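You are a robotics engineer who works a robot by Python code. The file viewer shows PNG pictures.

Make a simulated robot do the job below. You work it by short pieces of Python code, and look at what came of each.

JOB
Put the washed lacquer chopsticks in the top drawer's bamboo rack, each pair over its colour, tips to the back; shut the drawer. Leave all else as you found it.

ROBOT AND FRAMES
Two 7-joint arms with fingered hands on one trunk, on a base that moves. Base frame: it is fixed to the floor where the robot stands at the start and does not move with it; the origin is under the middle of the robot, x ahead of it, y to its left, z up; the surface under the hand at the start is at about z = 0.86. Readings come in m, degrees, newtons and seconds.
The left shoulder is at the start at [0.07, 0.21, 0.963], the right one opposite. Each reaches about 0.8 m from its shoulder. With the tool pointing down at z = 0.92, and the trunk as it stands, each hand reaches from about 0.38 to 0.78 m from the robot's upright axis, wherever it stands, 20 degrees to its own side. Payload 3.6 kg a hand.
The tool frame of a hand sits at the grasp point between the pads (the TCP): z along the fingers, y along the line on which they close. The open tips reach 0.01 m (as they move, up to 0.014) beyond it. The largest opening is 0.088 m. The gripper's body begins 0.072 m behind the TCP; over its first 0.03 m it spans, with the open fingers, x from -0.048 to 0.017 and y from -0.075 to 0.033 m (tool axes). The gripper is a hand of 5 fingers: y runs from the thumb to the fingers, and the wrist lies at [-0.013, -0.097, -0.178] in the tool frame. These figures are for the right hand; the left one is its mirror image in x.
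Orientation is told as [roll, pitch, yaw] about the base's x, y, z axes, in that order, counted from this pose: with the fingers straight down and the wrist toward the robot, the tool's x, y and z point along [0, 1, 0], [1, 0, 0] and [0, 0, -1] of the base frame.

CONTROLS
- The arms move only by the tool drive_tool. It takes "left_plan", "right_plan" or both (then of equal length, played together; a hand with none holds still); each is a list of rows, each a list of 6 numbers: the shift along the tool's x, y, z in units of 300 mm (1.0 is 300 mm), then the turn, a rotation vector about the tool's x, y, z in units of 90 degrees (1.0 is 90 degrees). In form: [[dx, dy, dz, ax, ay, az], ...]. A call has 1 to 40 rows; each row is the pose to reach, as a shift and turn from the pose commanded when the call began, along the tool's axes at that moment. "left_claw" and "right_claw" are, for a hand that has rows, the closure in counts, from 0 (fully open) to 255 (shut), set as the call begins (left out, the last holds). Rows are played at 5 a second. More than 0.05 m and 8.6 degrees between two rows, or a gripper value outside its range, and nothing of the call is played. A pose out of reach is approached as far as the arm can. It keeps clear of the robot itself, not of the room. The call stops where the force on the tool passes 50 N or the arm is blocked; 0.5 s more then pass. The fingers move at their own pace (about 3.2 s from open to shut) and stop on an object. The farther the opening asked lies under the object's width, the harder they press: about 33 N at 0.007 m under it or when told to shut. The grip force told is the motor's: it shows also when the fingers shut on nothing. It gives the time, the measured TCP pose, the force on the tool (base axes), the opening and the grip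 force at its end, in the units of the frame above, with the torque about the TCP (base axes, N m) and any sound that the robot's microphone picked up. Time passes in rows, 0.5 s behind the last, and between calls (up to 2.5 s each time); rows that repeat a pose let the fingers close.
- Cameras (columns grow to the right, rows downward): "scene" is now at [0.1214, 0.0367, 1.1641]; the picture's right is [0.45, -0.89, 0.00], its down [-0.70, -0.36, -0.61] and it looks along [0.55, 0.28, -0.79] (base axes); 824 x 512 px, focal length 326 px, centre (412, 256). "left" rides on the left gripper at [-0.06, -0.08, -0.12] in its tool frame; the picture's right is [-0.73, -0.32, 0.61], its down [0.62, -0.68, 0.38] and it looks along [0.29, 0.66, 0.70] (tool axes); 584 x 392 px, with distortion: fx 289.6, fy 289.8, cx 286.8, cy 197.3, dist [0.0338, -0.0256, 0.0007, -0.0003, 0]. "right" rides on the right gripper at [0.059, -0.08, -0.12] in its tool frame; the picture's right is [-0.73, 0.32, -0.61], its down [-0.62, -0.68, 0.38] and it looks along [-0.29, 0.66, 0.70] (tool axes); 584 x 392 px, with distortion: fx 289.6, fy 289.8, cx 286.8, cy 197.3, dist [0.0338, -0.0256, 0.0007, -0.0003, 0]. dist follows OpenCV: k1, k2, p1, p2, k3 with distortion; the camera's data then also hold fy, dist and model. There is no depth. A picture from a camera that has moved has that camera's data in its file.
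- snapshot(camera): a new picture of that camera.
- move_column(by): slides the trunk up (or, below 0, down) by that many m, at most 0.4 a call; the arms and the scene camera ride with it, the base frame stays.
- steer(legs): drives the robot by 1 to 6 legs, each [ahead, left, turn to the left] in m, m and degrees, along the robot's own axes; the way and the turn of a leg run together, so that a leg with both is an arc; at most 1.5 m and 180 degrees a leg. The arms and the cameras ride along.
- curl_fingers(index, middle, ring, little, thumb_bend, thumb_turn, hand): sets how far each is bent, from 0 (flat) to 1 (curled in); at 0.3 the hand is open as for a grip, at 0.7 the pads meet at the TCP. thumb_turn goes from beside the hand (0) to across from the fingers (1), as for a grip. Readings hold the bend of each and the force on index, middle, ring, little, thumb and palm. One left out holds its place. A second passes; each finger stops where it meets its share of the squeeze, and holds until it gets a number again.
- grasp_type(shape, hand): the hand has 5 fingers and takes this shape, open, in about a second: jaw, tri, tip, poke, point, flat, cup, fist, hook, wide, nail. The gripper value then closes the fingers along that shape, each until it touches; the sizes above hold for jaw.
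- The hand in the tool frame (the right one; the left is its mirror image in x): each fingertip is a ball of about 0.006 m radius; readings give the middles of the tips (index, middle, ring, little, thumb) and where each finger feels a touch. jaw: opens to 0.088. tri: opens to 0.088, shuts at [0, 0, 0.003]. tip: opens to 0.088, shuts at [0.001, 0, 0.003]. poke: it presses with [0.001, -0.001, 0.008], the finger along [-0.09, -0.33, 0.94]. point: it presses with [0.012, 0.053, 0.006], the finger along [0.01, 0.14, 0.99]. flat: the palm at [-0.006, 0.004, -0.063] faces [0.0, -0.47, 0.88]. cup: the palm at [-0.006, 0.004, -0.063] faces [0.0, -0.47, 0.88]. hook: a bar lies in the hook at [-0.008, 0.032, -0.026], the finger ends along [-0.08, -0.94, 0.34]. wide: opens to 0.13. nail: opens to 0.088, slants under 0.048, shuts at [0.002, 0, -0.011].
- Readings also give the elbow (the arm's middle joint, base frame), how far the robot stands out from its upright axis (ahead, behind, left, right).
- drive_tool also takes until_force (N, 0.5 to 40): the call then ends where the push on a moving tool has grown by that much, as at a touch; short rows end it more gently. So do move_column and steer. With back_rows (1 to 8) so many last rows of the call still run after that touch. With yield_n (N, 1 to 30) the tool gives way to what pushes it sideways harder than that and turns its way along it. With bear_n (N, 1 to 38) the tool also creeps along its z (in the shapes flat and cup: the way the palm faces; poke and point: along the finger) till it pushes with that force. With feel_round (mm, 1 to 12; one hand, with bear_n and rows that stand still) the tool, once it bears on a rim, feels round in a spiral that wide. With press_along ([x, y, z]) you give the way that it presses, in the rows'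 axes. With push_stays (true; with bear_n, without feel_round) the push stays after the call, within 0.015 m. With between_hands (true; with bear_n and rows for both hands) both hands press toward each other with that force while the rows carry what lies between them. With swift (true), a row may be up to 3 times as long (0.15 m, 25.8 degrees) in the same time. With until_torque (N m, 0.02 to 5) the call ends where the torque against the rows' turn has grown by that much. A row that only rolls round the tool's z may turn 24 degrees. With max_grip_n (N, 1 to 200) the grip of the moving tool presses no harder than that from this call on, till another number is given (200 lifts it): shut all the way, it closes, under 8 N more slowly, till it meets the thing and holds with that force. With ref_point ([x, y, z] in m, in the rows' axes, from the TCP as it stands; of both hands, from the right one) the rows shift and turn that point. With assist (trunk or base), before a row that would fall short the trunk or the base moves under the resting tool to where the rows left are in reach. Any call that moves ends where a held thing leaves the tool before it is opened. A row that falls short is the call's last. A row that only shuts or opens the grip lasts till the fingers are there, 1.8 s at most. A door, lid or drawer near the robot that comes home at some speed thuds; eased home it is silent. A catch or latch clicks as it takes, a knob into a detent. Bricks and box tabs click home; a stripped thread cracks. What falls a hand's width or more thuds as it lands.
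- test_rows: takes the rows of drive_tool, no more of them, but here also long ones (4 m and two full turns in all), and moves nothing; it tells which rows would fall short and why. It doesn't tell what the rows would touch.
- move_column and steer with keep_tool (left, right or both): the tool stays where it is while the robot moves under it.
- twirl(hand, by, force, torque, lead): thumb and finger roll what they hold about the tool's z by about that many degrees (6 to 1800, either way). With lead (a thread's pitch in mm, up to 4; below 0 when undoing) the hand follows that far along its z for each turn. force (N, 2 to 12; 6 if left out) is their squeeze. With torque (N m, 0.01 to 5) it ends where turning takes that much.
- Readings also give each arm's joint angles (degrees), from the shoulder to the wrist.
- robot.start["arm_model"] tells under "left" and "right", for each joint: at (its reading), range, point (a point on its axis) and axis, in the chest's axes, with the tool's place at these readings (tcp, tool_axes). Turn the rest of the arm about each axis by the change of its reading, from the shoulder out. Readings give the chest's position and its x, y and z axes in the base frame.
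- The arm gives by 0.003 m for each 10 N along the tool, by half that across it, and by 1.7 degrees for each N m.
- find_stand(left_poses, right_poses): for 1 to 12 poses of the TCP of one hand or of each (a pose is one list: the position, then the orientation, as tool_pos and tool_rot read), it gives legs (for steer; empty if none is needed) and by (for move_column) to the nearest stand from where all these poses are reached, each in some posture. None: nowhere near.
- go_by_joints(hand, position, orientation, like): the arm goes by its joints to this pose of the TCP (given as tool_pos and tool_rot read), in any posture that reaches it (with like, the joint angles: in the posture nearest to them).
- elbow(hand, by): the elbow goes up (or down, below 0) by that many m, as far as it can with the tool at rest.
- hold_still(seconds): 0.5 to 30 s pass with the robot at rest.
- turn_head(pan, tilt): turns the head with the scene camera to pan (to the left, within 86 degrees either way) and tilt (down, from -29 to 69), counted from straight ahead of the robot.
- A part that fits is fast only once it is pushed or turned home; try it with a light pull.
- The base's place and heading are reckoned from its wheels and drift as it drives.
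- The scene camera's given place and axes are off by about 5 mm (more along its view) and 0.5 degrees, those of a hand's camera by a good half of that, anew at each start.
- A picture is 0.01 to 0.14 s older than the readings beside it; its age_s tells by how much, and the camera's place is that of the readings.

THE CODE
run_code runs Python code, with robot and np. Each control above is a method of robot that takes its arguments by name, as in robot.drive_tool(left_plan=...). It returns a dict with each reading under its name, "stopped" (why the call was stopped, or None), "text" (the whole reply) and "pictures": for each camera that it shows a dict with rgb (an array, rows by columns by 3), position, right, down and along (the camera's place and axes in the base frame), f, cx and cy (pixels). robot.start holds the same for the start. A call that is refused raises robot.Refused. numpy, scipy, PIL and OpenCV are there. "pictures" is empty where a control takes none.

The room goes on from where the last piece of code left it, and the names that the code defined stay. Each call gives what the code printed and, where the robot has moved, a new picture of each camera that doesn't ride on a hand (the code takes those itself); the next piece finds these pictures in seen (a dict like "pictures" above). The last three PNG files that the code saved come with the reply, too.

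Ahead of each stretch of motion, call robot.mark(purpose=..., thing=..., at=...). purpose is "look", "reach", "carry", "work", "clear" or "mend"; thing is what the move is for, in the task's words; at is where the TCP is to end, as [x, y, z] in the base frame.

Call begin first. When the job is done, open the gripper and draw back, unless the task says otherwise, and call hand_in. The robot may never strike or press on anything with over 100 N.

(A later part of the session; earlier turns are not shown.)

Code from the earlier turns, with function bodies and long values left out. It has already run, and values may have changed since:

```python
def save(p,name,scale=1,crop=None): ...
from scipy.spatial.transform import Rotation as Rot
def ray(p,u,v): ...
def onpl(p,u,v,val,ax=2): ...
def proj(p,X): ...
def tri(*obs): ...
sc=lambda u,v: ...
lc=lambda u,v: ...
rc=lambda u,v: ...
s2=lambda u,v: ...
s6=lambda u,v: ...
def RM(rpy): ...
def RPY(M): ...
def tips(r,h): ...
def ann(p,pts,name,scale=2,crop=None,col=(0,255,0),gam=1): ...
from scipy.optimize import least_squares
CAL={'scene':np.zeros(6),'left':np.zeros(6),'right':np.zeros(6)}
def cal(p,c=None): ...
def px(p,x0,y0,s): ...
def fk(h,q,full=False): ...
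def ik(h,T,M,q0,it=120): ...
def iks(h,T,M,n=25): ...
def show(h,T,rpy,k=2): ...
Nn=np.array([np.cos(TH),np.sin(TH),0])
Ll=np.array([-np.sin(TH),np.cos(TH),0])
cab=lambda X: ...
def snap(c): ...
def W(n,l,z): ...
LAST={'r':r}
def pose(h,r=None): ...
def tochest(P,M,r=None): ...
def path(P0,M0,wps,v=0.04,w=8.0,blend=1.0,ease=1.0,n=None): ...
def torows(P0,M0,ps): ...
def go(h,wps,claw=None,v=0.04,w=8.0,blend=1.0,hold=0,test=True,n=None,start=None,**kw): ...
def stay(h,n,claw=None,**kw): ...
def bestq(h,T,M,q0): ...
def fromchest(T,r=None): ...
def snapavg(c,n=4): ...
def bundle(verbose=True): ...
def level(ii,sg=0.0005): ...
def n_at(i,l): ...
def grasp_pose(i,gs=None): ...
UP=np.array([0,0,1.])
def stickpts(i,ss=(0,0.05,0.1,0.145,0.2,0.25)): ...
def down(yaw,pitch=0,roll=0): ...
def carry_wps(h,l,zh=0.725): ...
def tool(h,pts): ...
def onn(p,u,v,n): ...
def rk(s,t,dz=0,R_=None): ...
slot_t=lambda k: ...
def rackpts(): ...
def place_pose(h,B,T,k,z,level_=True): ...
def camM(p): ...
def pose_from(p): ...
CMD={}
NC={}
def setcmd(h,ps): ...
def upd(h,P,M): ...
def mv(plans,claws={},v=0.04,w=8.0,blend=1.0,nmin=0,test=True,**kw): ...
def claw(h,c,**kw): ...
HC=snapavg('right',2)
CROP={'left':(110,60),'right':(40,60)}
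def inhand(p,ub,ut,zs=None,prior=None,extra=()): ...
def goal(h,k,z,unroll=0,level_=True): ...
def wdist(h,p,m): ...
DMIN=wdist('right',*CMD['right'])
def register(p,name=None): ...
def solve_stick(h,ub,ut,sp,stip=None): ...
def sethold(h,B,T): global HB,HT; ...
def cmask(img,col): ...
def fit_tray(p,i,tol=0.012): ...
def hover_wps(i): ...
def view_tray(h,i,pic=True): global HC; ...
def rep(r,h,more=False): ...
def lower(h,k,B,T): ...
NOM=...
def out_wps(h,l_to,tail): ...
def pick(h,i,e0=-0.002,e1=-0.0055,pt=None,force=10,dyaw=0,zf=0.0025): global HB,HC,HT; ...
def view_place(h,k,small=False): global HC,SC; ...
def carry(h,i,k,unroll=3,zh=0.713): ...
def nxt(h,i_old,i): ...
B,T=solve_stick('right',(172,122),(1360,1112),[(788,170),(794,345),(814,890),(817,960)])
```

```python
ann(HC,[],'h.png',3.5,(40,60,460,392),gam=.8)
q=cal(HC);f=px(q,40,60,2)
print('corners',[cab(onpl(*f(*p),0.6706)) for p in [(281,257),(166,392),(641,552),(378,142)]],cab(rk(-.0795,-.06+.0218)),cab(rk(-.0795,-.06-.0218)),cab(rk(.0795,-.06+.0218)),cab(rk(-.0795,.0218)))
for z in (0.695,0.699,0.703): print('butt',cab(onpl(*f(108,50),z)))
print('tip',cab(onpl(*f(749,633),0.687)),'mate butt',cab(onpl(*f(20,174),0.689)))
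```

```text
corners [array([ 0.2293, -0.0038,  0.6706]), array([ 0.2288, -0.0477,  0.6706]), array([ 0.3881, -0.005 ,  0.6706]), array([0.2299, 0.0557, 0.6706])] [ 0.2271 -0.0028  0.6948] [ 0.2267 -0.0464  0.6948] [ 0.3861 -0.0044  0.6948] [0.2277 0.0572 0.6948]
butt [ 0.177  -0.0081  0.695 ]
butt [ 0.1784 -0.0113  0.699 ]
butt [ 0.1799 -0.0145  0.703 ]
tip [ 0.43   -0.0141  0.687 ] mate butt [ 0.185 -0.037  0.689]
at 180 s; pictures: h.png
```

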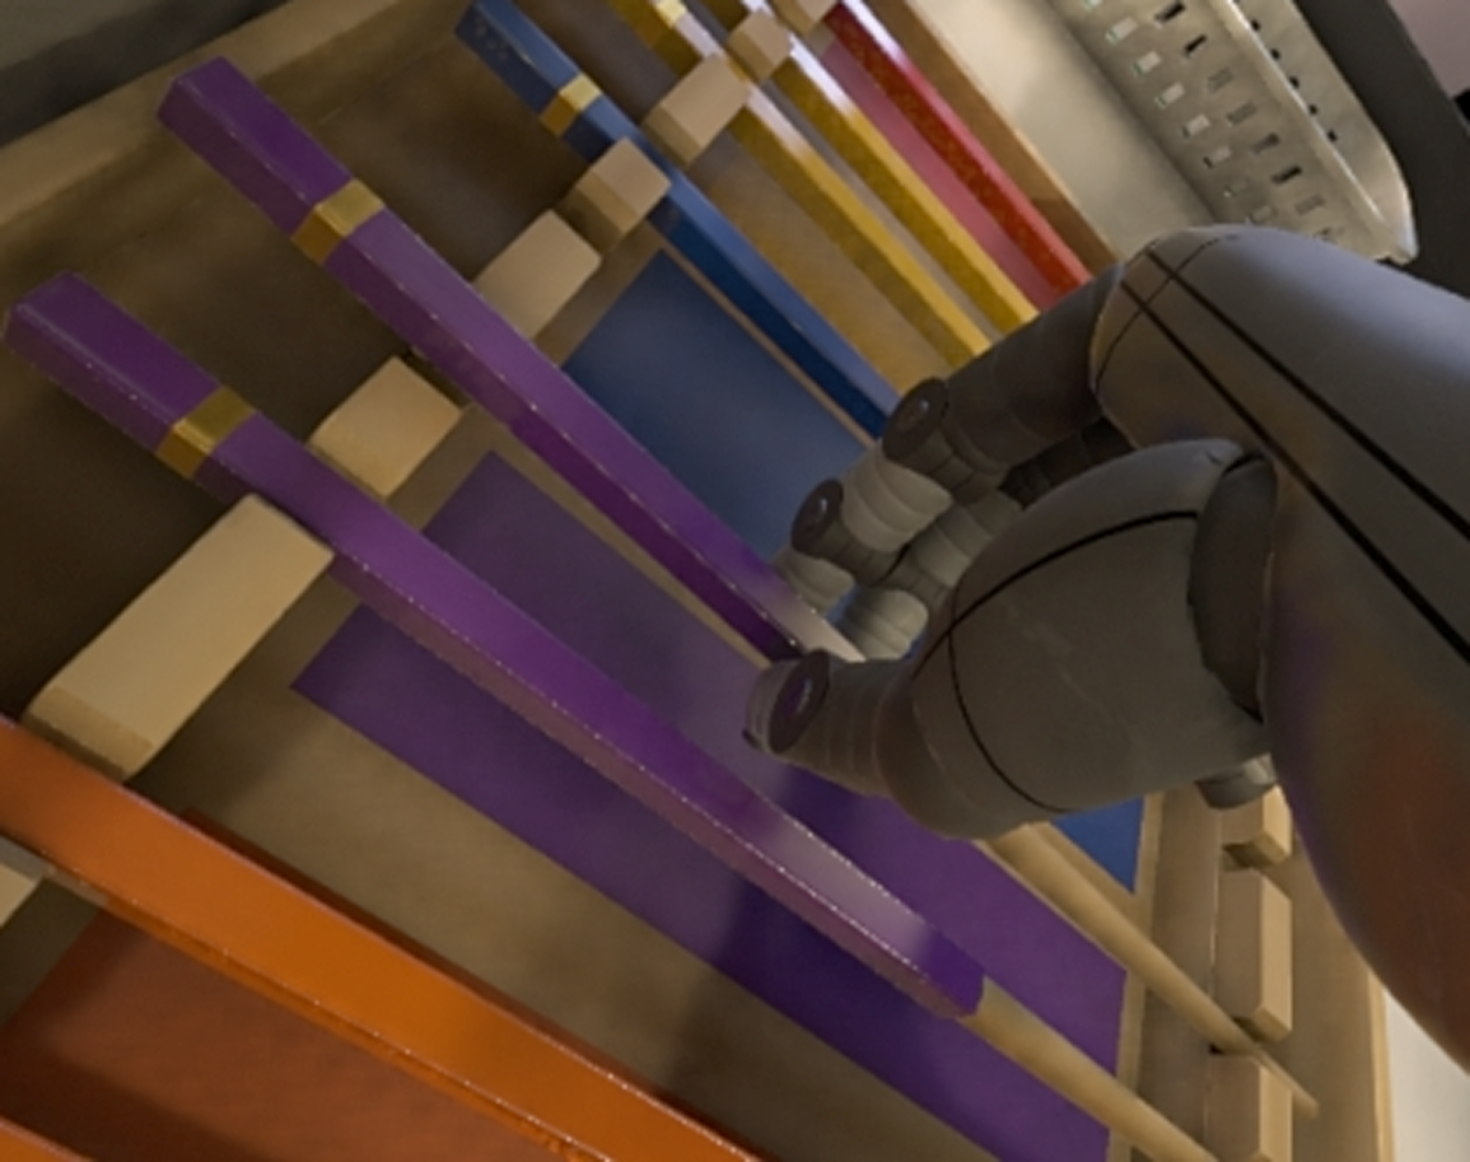

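```python
P,M=CMD['right'];P1=P+0.0055*Nn+0.001*UP;piv=W(0.399,-0.014,0.688);Rr=Rot.from_rotvec(-Ll*np.radians(2.4)).as_matrix()
P2=piv+Rr@(P+0.0055*Nn-piv)+0.0005*UP;print(cab(P),cab(P2))
robot.mark(purpose='mend',thing='purple lacquer chopstick',at=P2.tolist())
r=mv({'right':[(P1,M),(P2,Rr@M)]},v=0.003,w=1.2,blend=0.3,until_force=4,test=False);view_place('right',6,True)
```

```text
[ 0.2821 -0.0133  0.6928] [ 0.2875 -0.0133  0.6886]
right t 181.5 stop None [ 0.2878 -0.0128  0.6891] [-6.3, -3.0, 100.8] F [-0.3, 0.3, 1.0] gap 0.0019 ff [5.3, 4.9, 0.0, 0.0, 10.1, 0.0] q [  73   43 -134  122    4  -20   40]
at 182 s; pictures: scene, h.png
```

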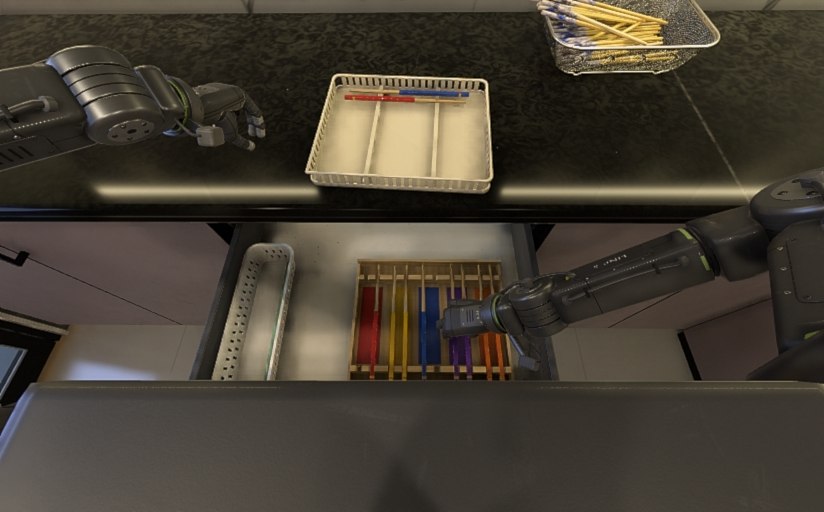

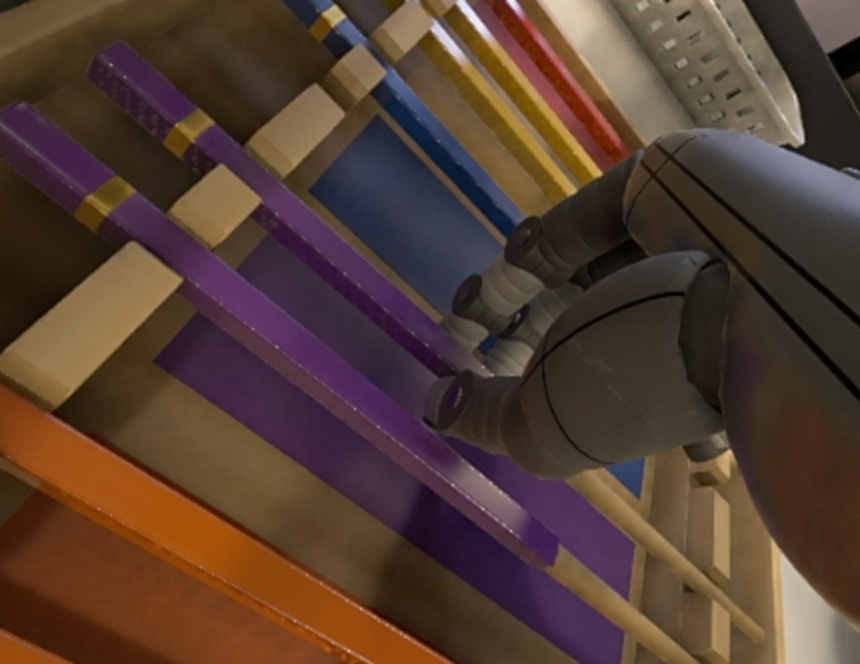

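```python
nxt('right',2,1)
SC=snapavg('scene',2);ann(SC,[],'s.png',5,(340,250,520,385),gam=.75);
```

```text
right t 183.1 stop None [ 0.2877 -0.014   0.6888] [-6.3, -3.0, 100.8] F [-0.2, 2.4, 1.3] gap 0.0128 ff [0.0, 0.0, 0.0, 0.1, 2.3, 0.0] q [  73   43 -134  122    4  -20   40]
right t 188.4 stop None [0.7131 0.1026 0.903 ] [0.2, -6.2, 7.3] F [-0.4, 0.0, 0.0] gap 0.0108 ff [0.0, 0.0, 0.1, 0.0, 0.0, 0.1] q [  89   -5 -104   44   60  -56   68]
fit right 1 n 191 w 0.0104 ds 0.0006 dn at grip 0.0009 dyaw 0.31
cmd-cam [ 0.0003  0.0014 -0.0022] grip [0.719  0.1027 0.8794] 7.432794751473923
gap 0.022690039104876103
at 188 s; pictures: scene, h.png, s.png
```

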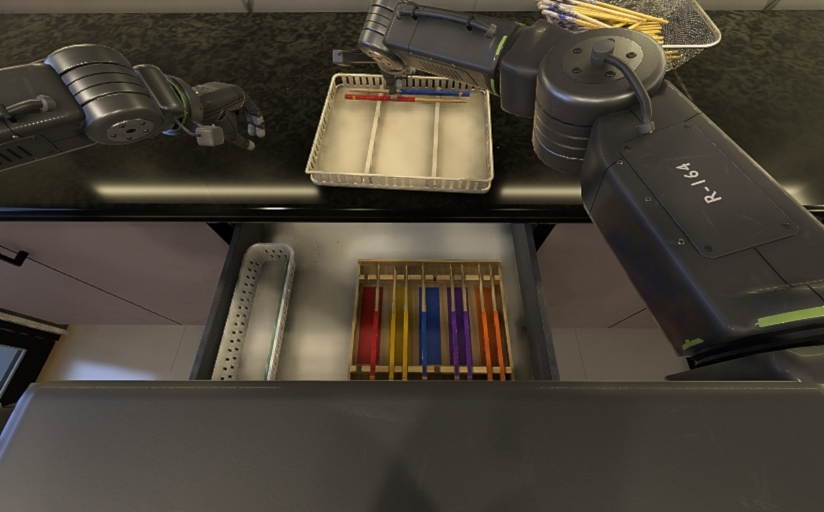

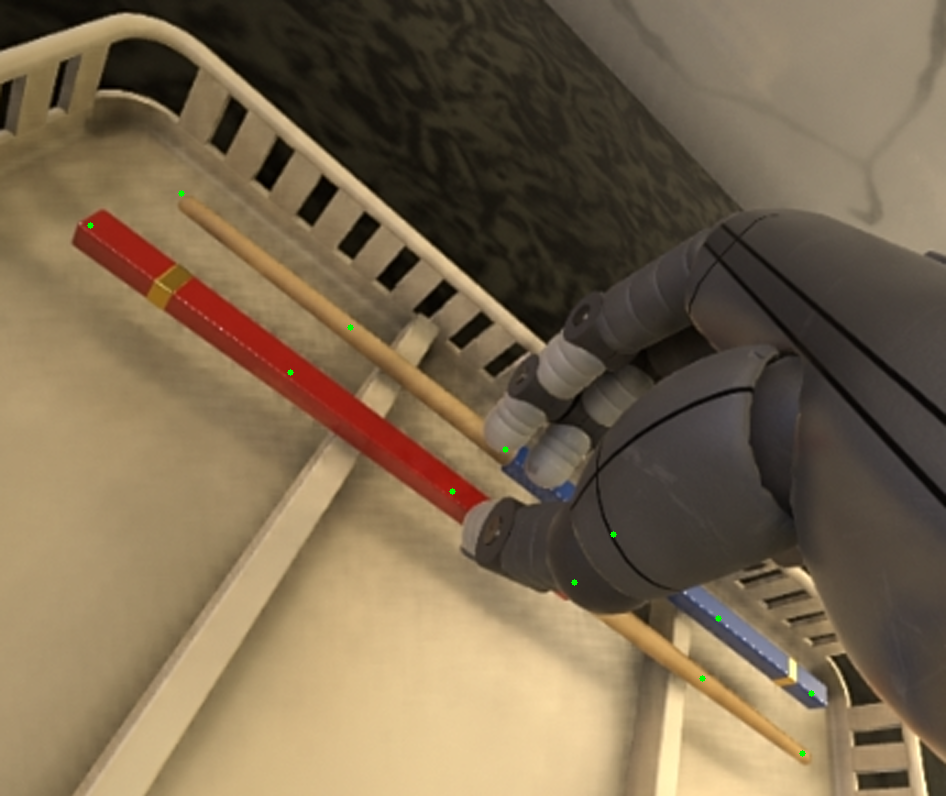

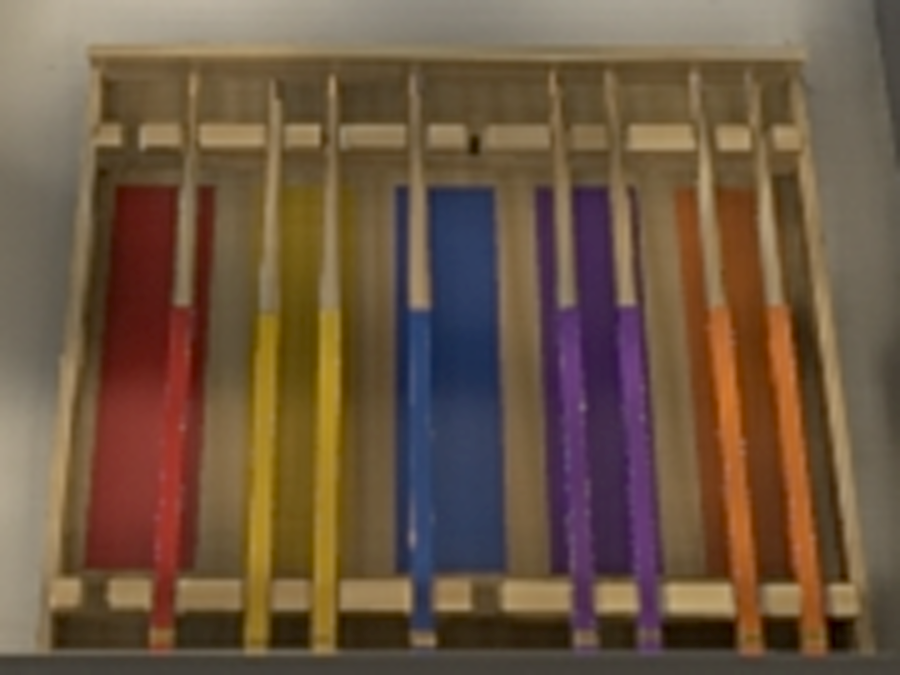

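```python
pick('right',1,e0=-0.001,e1=-0.0045);r=carry('right',1,0);view_place('right',0)
```

```text
right t 190.0 stop None [0.7136 0.1045 0.8817] [0.1, -5.9, 7.4] F [-0.7, -1.1, 0.8] gap 0.0108 ff [0.0, 1.0, 0.0, 0.0, 0.1, 0.0] q [ 82  -6 -94  41  48 -58  65]
right t 191.7 stop None [0.7138 0.1046 0.8813] [0.1, -6.0, 7.4] F [0.3, 0.0, -0.2] gap 0.0014 ff [5.5, 4.5, 0.0, 0.0, 9.9, 0.1] q [ 82  -6 -94  41  48 -58  65]
via l 0.146 goal [0.287  0.167  0.7154] tip n max at edge 0.423 butt n min 0.184 butt l 0.168 0.199
right t 196.9 stop None [0.2859 0.169  0.7159] [-0.1, -2.8, 99.3] F [0.1, 0.7, 0.9] gap 0.0023 ff [5.9, 4.4, 0.0, 0.0, 10.2, 0.0] q [  69   13 -119  110   31  -32   38]
at 197 s; pictures: scene, h.png, s.png
```

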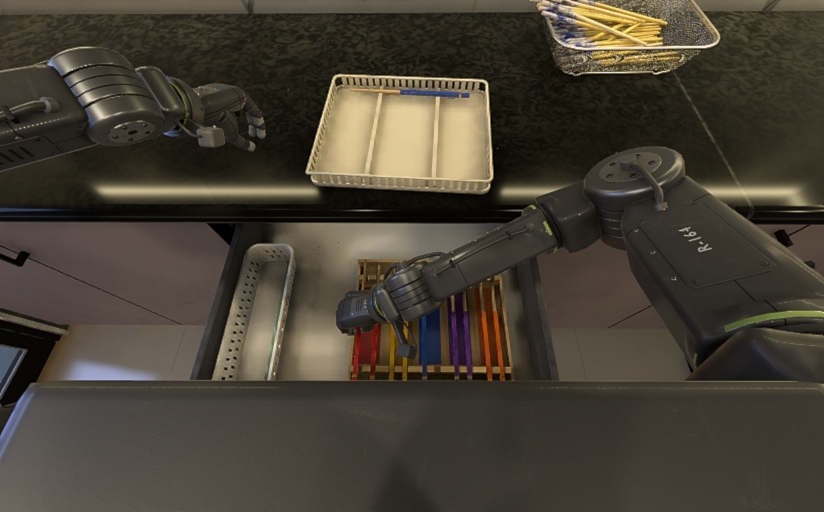

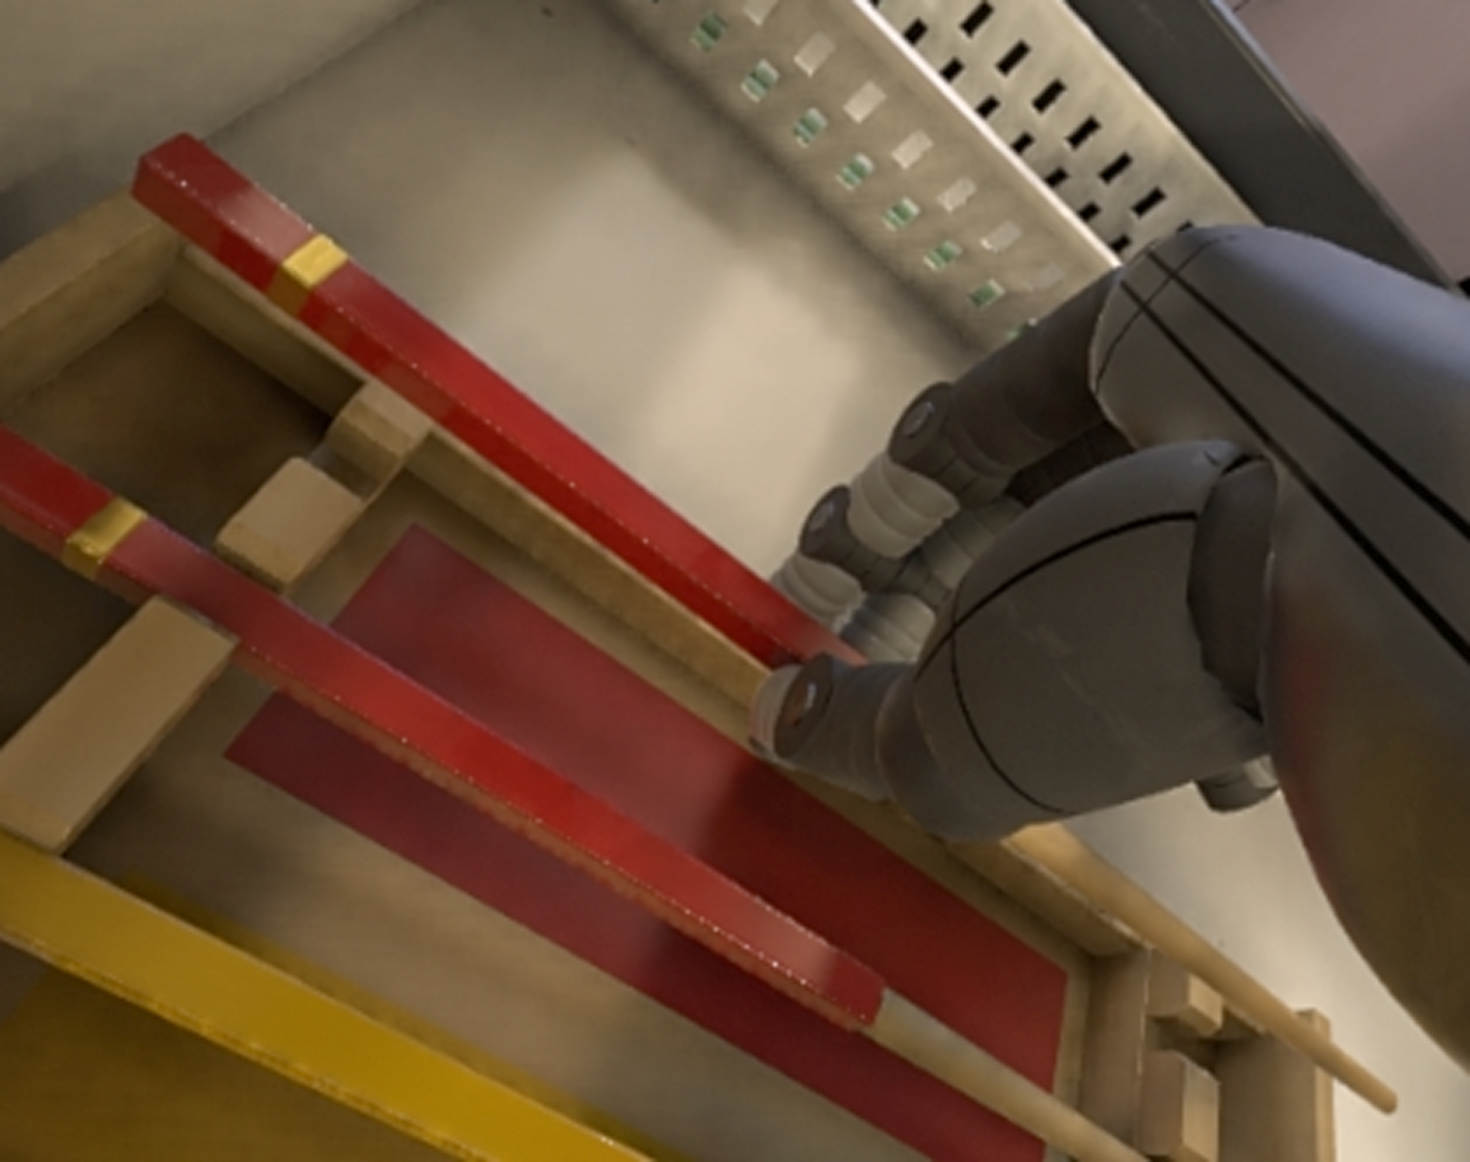

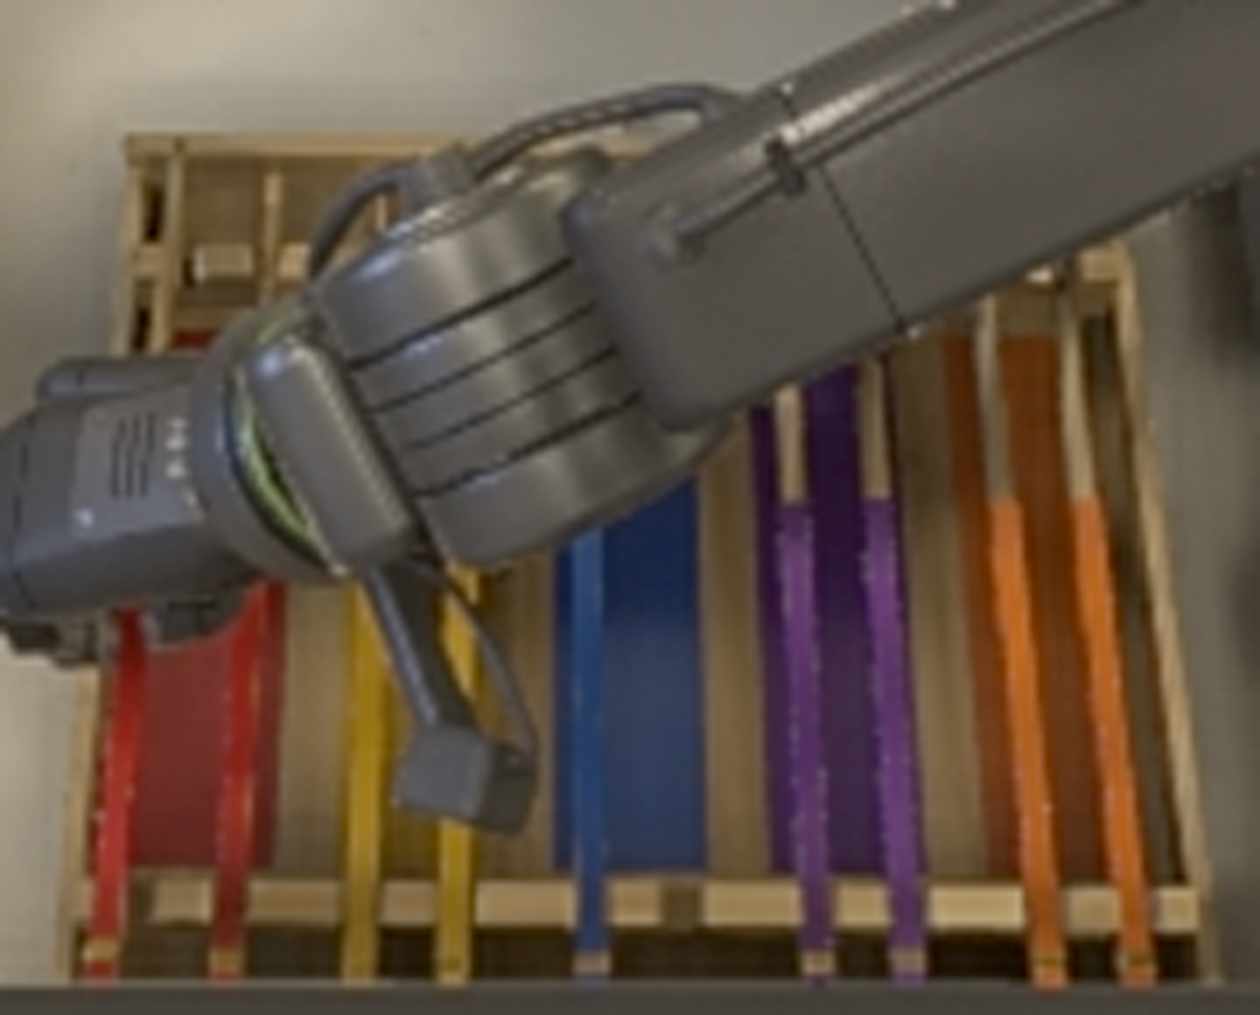

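```python
MAN={}
def register(p):
    c0=CAL[p['cam']];f=px(p,340,240,7) if p['cam']=='scene' else px(p,*CROP[p['cam']],3.5)
    A=np.array([rk(s*.0795,(2-j)*.06+e*.0218,-.0242) for (j,s,e),_ in MAN[p['cam']]]);Y=np.array([f(*uv)[1:] for _,uv in MAN[p['cam']]])
    s=least_squares(lambda x:np.r_[(proj(cal(p,c0+x),A)-Y).ravel()/0.5,x/np.r_[[.002]*3,[np.radians(.25)]*3]],np.zeros(6),x_scale=0.001)
    print('reg',p['cam'],'rms px',round(0.5*np.sqrt(np.mean(s.fun[:-6]**2)),2),s.x[:3],np.degrees(s.x[3:]));return cal(p,c0+s.x)
MAN['right']=[((0,-1,1),(414,521)),((0,-1,-1),(223,753)),((0,1,1),(1066,973)),((1,-1,1),(131,869))]
MAN['scene']=[((0,-1,-1),(274,867)),((2,-1,1),(556,870)),((2,-1,-1),(708,871)),((3,-1,1),(771,871)),((4,1,1),(947,336))]
B,T=solve_stick('right',(158,163),(1392,1105),[(176,165),(161,330),(125,680),(100,960)])
assert abs(B[2]-0.714)<0.008 and abs(T[2]-0.714)<0.01
r=lower('right',0,B,T)
```

```text
reg right rms px 0.28 [-0.0017 -0.0019 -0.    ] [ 0.0954 -0.0656  0.0224]
reg scene rms px 0.26 [-0.0002  0.0003  0.0003] [-0.0325 -0.092  -0.0953]
stick [0.1808 0.1733 0.7135] [0.4321 0.1668 0.7147] inhand [ 0.1037 -0.      0.0028] [-0.1477  0.0014  0.0017] res [ 1.9  0.4  2.4  1.4  1.3 -0.3] tool-cmd [-0.0023  0.0025  0.0007]
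right t 198.5 stop None [0.2896 0.1658 0.6907] [0.2, -2.8, 100.0] F [-0.5, 2.1, -0.1] gap 0.002 ff [6.2, 5.2, 0.1, 0.0, 9.6, 0.0] q [  67   13 -121  106   30  -29   36]
at 198 s; pictures: scene, h.png
```

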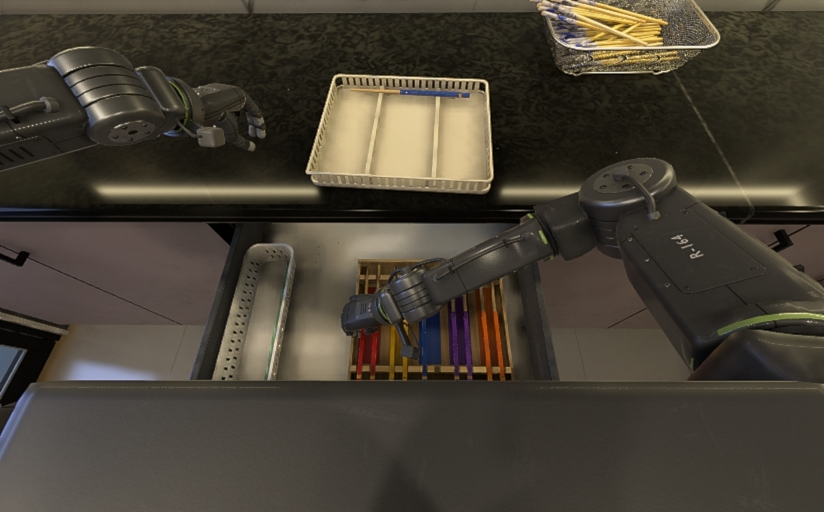

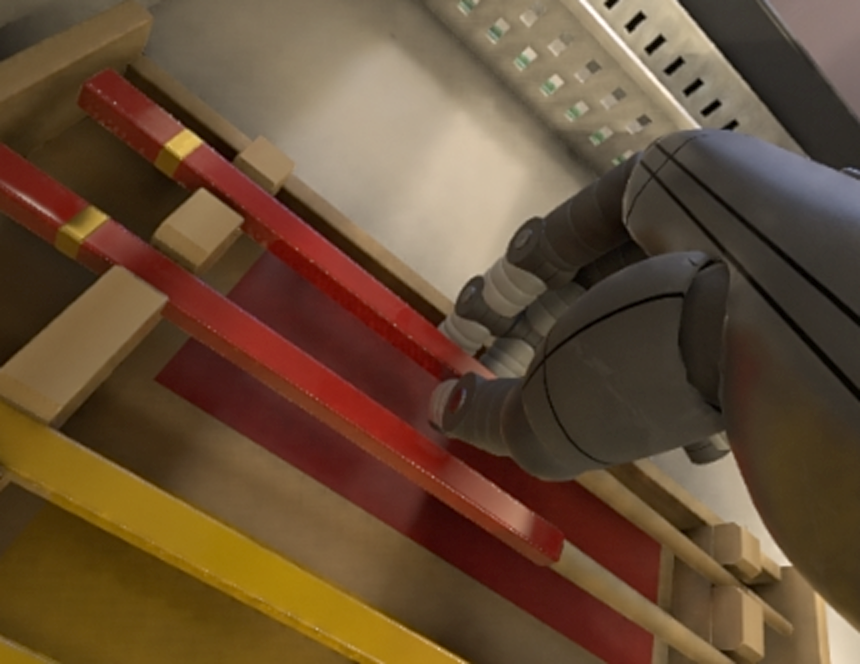

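```python
PT=-9
nxt('right',1,0)
```

```text
right t 200.1 stop None [0.2896 0.1658 0.6906] [0.1, -2.8, 100.0] F [-0.2, 1.8, 0.3] gap 0.0109 ff [0.0, 0.0, 0.0, 0.0, 2.4, 0.0] q [  67   13 -121  106   30  -29   36]
hands apart 0.248
right t 205.1 stop None [ 0.5294 -0.171   0.955 ] [0.1, -10.2, 26.1] F [0.2, 1.3, -0.3] gap 0.0121 ff [0.0, 0.0, 0.0, 0.1, 0.0, 0.0] q [  99   69 -105  123   52  -49   55]
left t 205.1 stop None [0.7338 0.0529 0.9006] [-0.2, -8.8, 7.0] F [-0.2, 0.2, 0.3] gap 0.0129 ff [0.0, 0.0, 0.0, 0.1, 0.0, 0.0] q [  91    2 -111   48   64  -44   62]
fit left 0 n 127 w 0.0112 ds -0.0021 dn at grip 0.0003 dyaw 1.03
cmd-cam [ 0.0007  0.0002 -0.0002] grip [0.738  0.0509 0.8794] 5.885189140593099
at 205 s; pictures: scene, h.png
```

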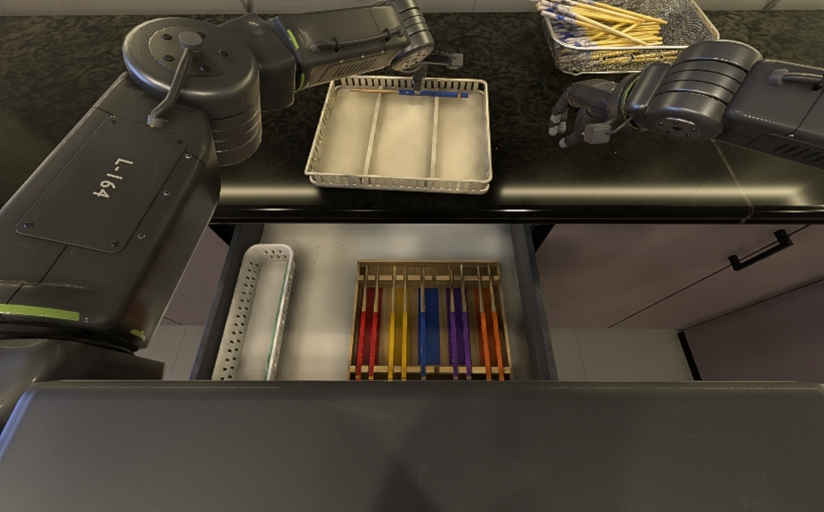

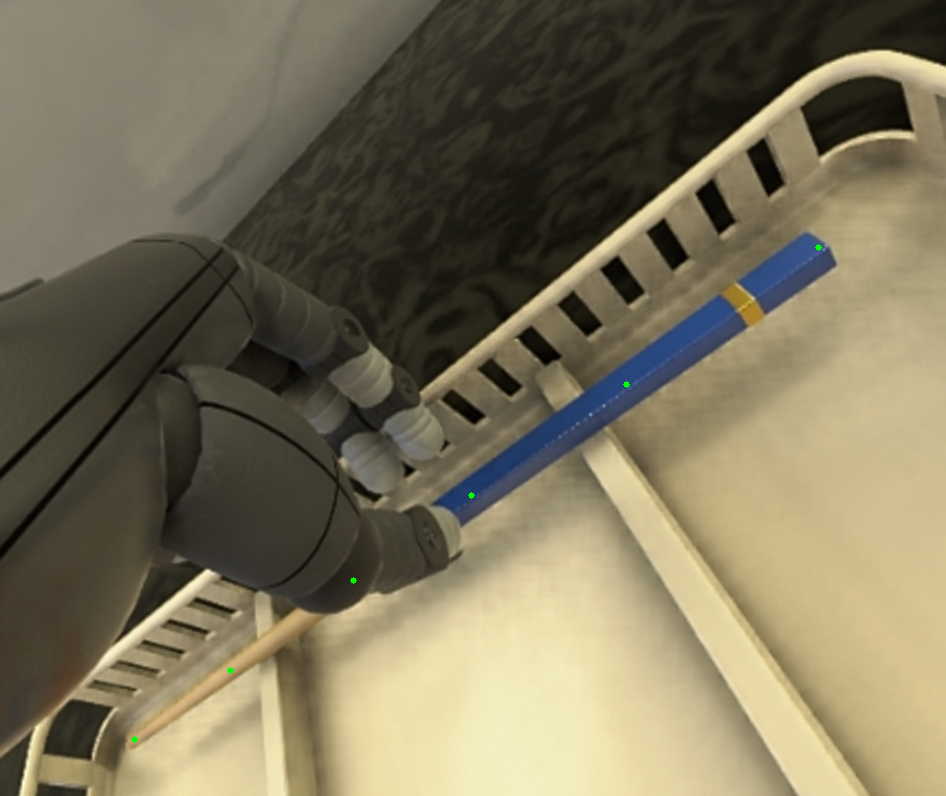

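```python
print('rim',cab(onpl(*px(cal(HC),110,30,2.2)(440,387),0.897)))
h='left';g,yw=grasp_pose(0);Mg=RM([0,PT,yw+0.5]);CMD[h]=pose_from(HC);NC[h]=4
r=mv({h:[(g-0.0035*Nn+0.008*UP,Mg,0.006),(g-0.0125*Nn+0.006*UP,Mg,0.004),(g-0.0112*Nn+0.0028*UP,Mg,0.0035)]},blend=0.4,test=False,until_force=4)
assert not r['stopped']
r=claw(h,255,max_grip_n=10)
assert 0.001<r[h+'_finger_gap']<0.006 and min(r[h+'_finger forces'][:2])>1.5
HB,HT=NOM[h];r=carry(h,0,5,unroll=4);view_place(h,5)
```

```text
rim [0.7591 0.0349 0.897 ]
left t 206.9 stop None [0.7284 0.0505 0.8815] [-0.1, -8.9, 6.4] F [-0.1, 0.2, -0.2] gap 0.0129 ff [0.0, 0.1, 0.0, 0.1, 0.0, 0.1] q [  89    2 -112   49   61  -44   65]
left t 208.3 stop None [0.7284 0.0502 0.8813] [-0.1, -8.9, 6.4] F [-0.4, -0.2, 0.1] gap 0.0042 ff [4.8, 4.2, 0.1, 0.0, 9.1, 0.0] q [  89    2 -112   49   61  -44   65]
via l 0.018 goal [0.2834 0.0214 0.7141] tip n max at edge 0.424 butt n min 0.182 butt l -0.019 0.024
left t 214.1 stop None [0.2833 0.0237 0.7132] [-1.4, -4.6, -75.8] F [-0.4, 0.5, 0.2] gap 0.0042 ff [4.3, 4.7, 0.1, 0.0, 8.8, 0.0] q [  79   21 -134  118    8  -23   64]
at 214 s; pictures: scene, h.png, s.png
```

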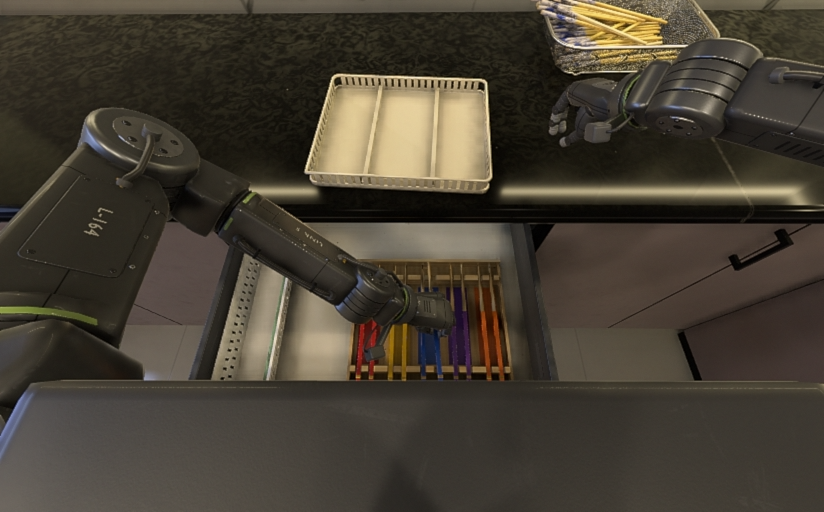

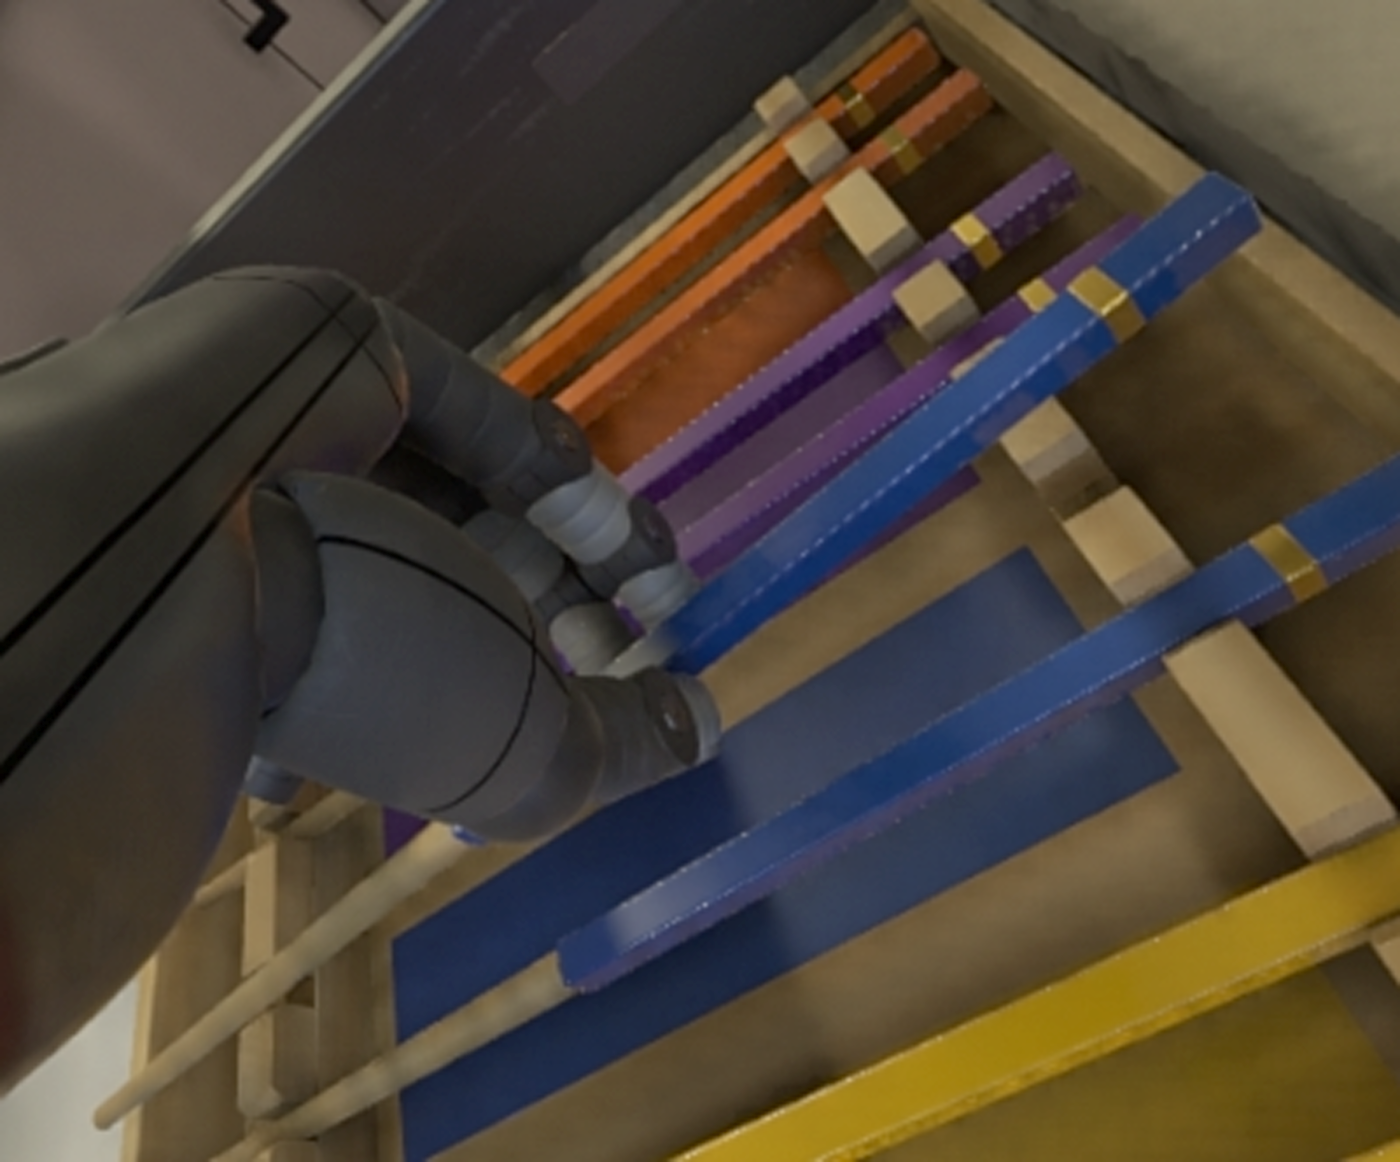

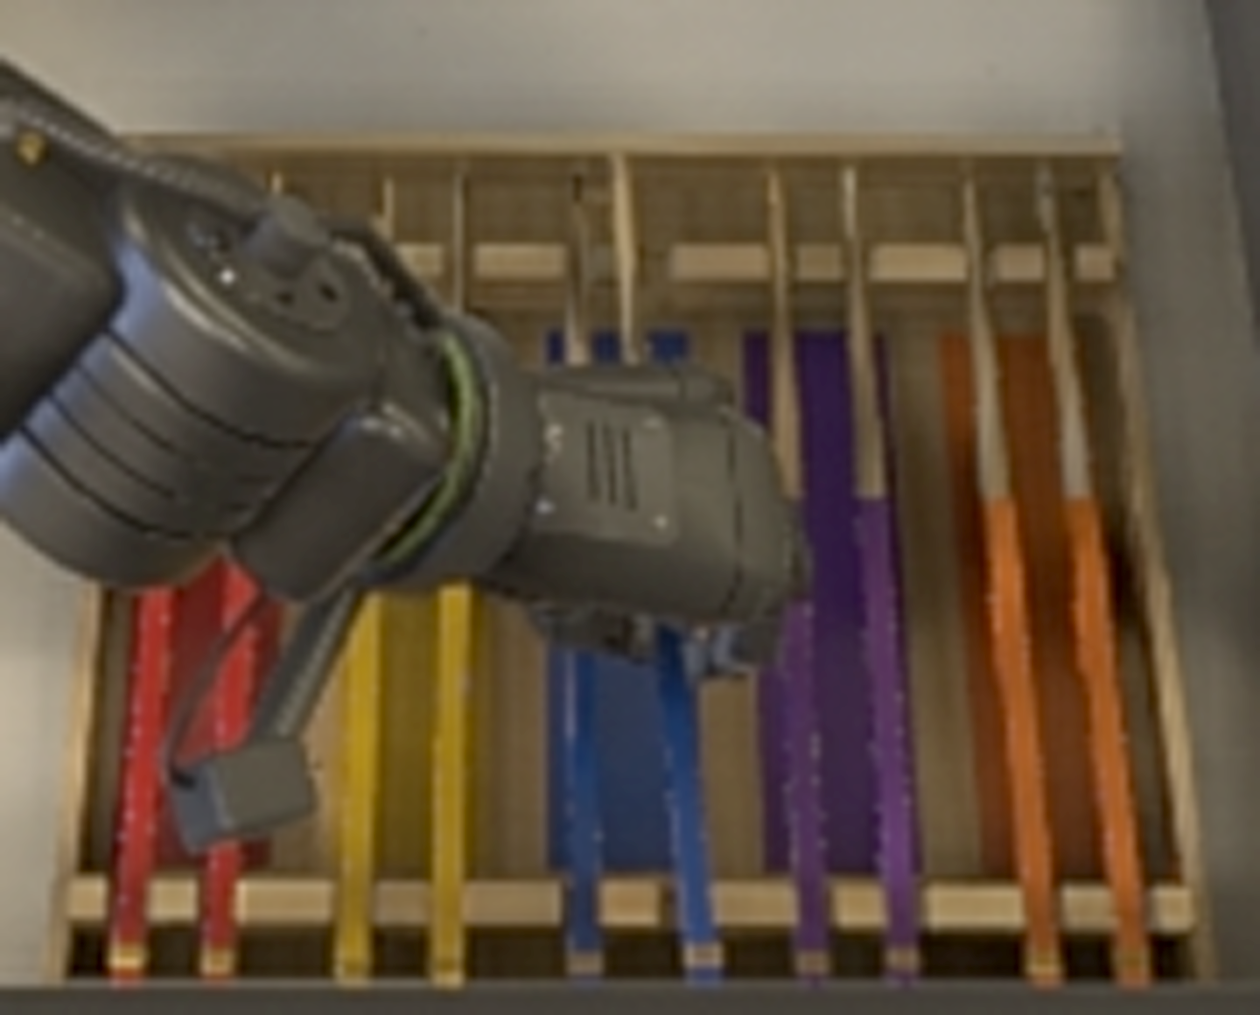

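```python
MAN['left']=[((2,-1,-1),(1027,543)),((2,-1,1),(1182,771)),((2,1,-1),(392,940)),((3,-1,1),(982,481))]
MAN['scene']=[((2,1,1),(548,331)),((2,1,-1),(689,331)),((3,1,1),(744,332)),((4,1,1),(940,335)),((3,-1,1),(765,872)),((2,-1,1),(549,870)),((0,-1,-1),(268,867))]
B,T=solve_stick('left',(1237,200),(101,1120),[(621,170),(634,345),(674,680),(704,957)])
assert abs(B[2]-0.713)<0.008 and abs(T[2]-0.713)<0.01
r=lower('left',5,B,T)
```

```text
reg left rms px 0.28 [-0.0003  0.0006  0.0013] [-0.1351 -0.0748 -0.1525]
reg scene rms px 0.15 [-0.0003  0.0003  0.0006] [-0.042  -0.0593 -0.0447]
stick [0.1805 0.0169 0.7176] [0.4288 0.0344 0.7087] inhand [-0.1012  0.0007 -0.0017] [ 0.1479 -0.0042 -0.0001] res [-0.4 -0.9 -0.7  2.   0.  -0.2] tool-cmd [-0.002   0.0007 -0.0009]
left t 216.0 stop None [0.286  0.0206 0.6886] [0.4, -4.5, -80.5] F [-0.3, 0.4, 1.1] gap 0.0043 ff [3.7, 5.0, 0.0, 0.0, 9.4, 0.0] q [  77   18 -135  113    6  -20   61]
at 216 s; pictures: scene, h.png
```

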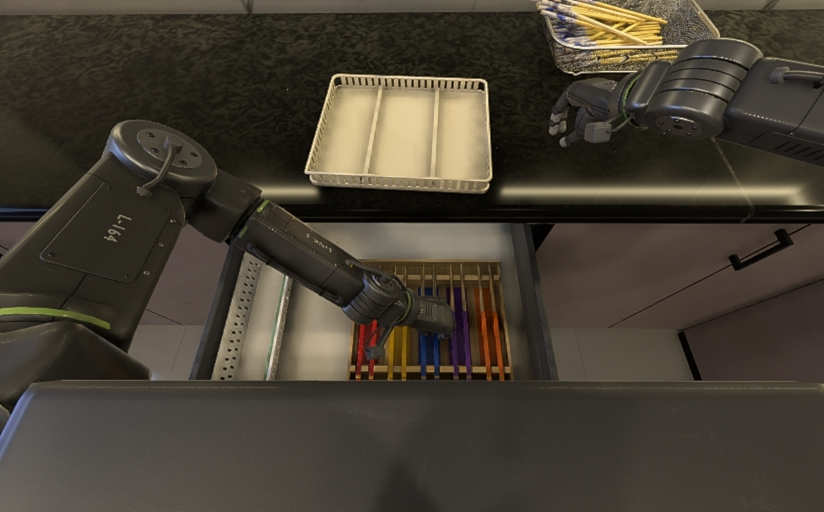

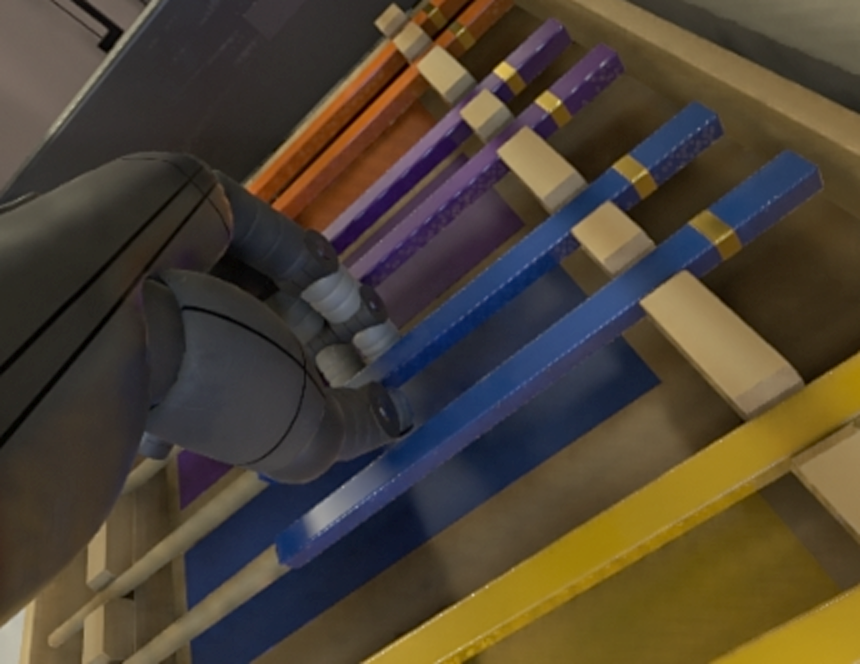

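```python
h='left';P,M=CMD[h];BACK=0.22
w1=[(P+0.035*UP,M,0.016),(W(0.335,0.06,0.81),down(-75,-3)),(W(0.365,0.10,0.865),down(-62,-3))]
print(min(wdist(h,p,m)-DMIN for p,m in path(P,M,w1)))
for yw_,pt_ in ((-20,-50),(-30,-45)):
    w2=[(W(0.105+BACK,0.12,0.83),down(-55,-8)),(W(0.085+BACK,0.18,0.77),down(-40,-25)),(W(0.11+BACK,0.25,0.735),down(yw_,pt_)),(W(0.47+BACK,0.25,0.735),down(yw_,pt_))]
    ps=path(P,M,w1+w2);print(len(ps),min(wdist(h,p,m)-DMIN for p,m in ps),robot.test_rows(left_plan=torows(P,M,ps))['text'].split('\n')[0])
    qq=np.array(LAST['r']['left_joint angles']);o=[]
    for p,m in ps: qq,e=ik(h,*tochest(p,m),qq);o.append(np.r_[qq.round(),round(e,3)])
    print(np.array(o)[::-4][::-1])
robot.mark(purpose='clear',thing='blue lacquer chopstick',at=w1[-1][0].tolist())
r=claw(h,220);r=mv({h:w1})
SC=snapavg('scene',3);HC=snapavg('left',3);ann(HC,[],'h.png',2.2,gam=.8);
```

```text
0.03283285602466557
26 -0.004516450160168384 left hand would fall short: row 10 (row 10: joint 4 at its end (1 is at the shoulder); short by 0.011 m and 3.0 degrees; another posture of the arm reaches the last pose; with assist the robot looks for a place from which the rows are in reach)
[[  80.      19.    -135.     116.       7.     -20.      61.       0.   ]
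 [ 100.      30.    -135.     131.      21.     -27.      69.       0.   ]
 [  84.      56.    -134.     144.     -10.     -44.      83.       0.002]
 [  48.      66.    -127.     128.     -75.     -61.     121.       0.   ]
 [  47.      58.    -120.     109.     -78.     -71.     137.       0.   ]
 [  57.      47.    -114.      85.     -71.     -55.     150.       0.   ]
 [  57.      31.    -106.      52.     -83.     -41.     172.       0.   ]]
25 -0.004713214535950749 left hand would fall short: row 10 (row 10: joint 4 at its end (1 is at the shoulder); short by 0.011 m and 2.0 degrees; another posture of the arm reaches the last pose; with assist the robot looks for a place from which the rows are in reach)
[[  77.      19.    -135.     114.       6.     -20.      61.       0.   ]
 [  93.      26.    -134.     127.      16.     -26.      66.       0.   ]
 [  96.      48.    -133.     143.      10.     -41.      76.       0.   ]
 [  54.      69.    -128.     132.     -68.     -49.     116.       0.   ]
 [  53.      63.    -122.     109.     -83.     -57.     143.       0.   ]
 [  61.      49.    -117.      83.     -82.     -44.     162.       0.   ]
 [  64.      35.    -114.      59.     -84.     -35.     172.       0.035]]
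left t 217.6 stop None [0.2861 0.0201 0.6886] [0.4, -4.4, -80.5] F [-0.2, -1.5, -1.0] gap 0.0114 ff [0.0, 0.0, 0.0, 0.0, 1.3, 0.0] q [  77   18 -135  113    6  -20   61]
left t 219.9 stop None [0.3651 0.1028 0.8661] [-0.2, -3.1, -50.9] F [0.1, -0.6, 0.0] gap 0.0145 ff [0.1, 0.0, 0.1, 0.0, 0.1, 0.1] q [ 109   40 -134  137   32  -31   67]
at 220 s; pictures: scene, h.png
```

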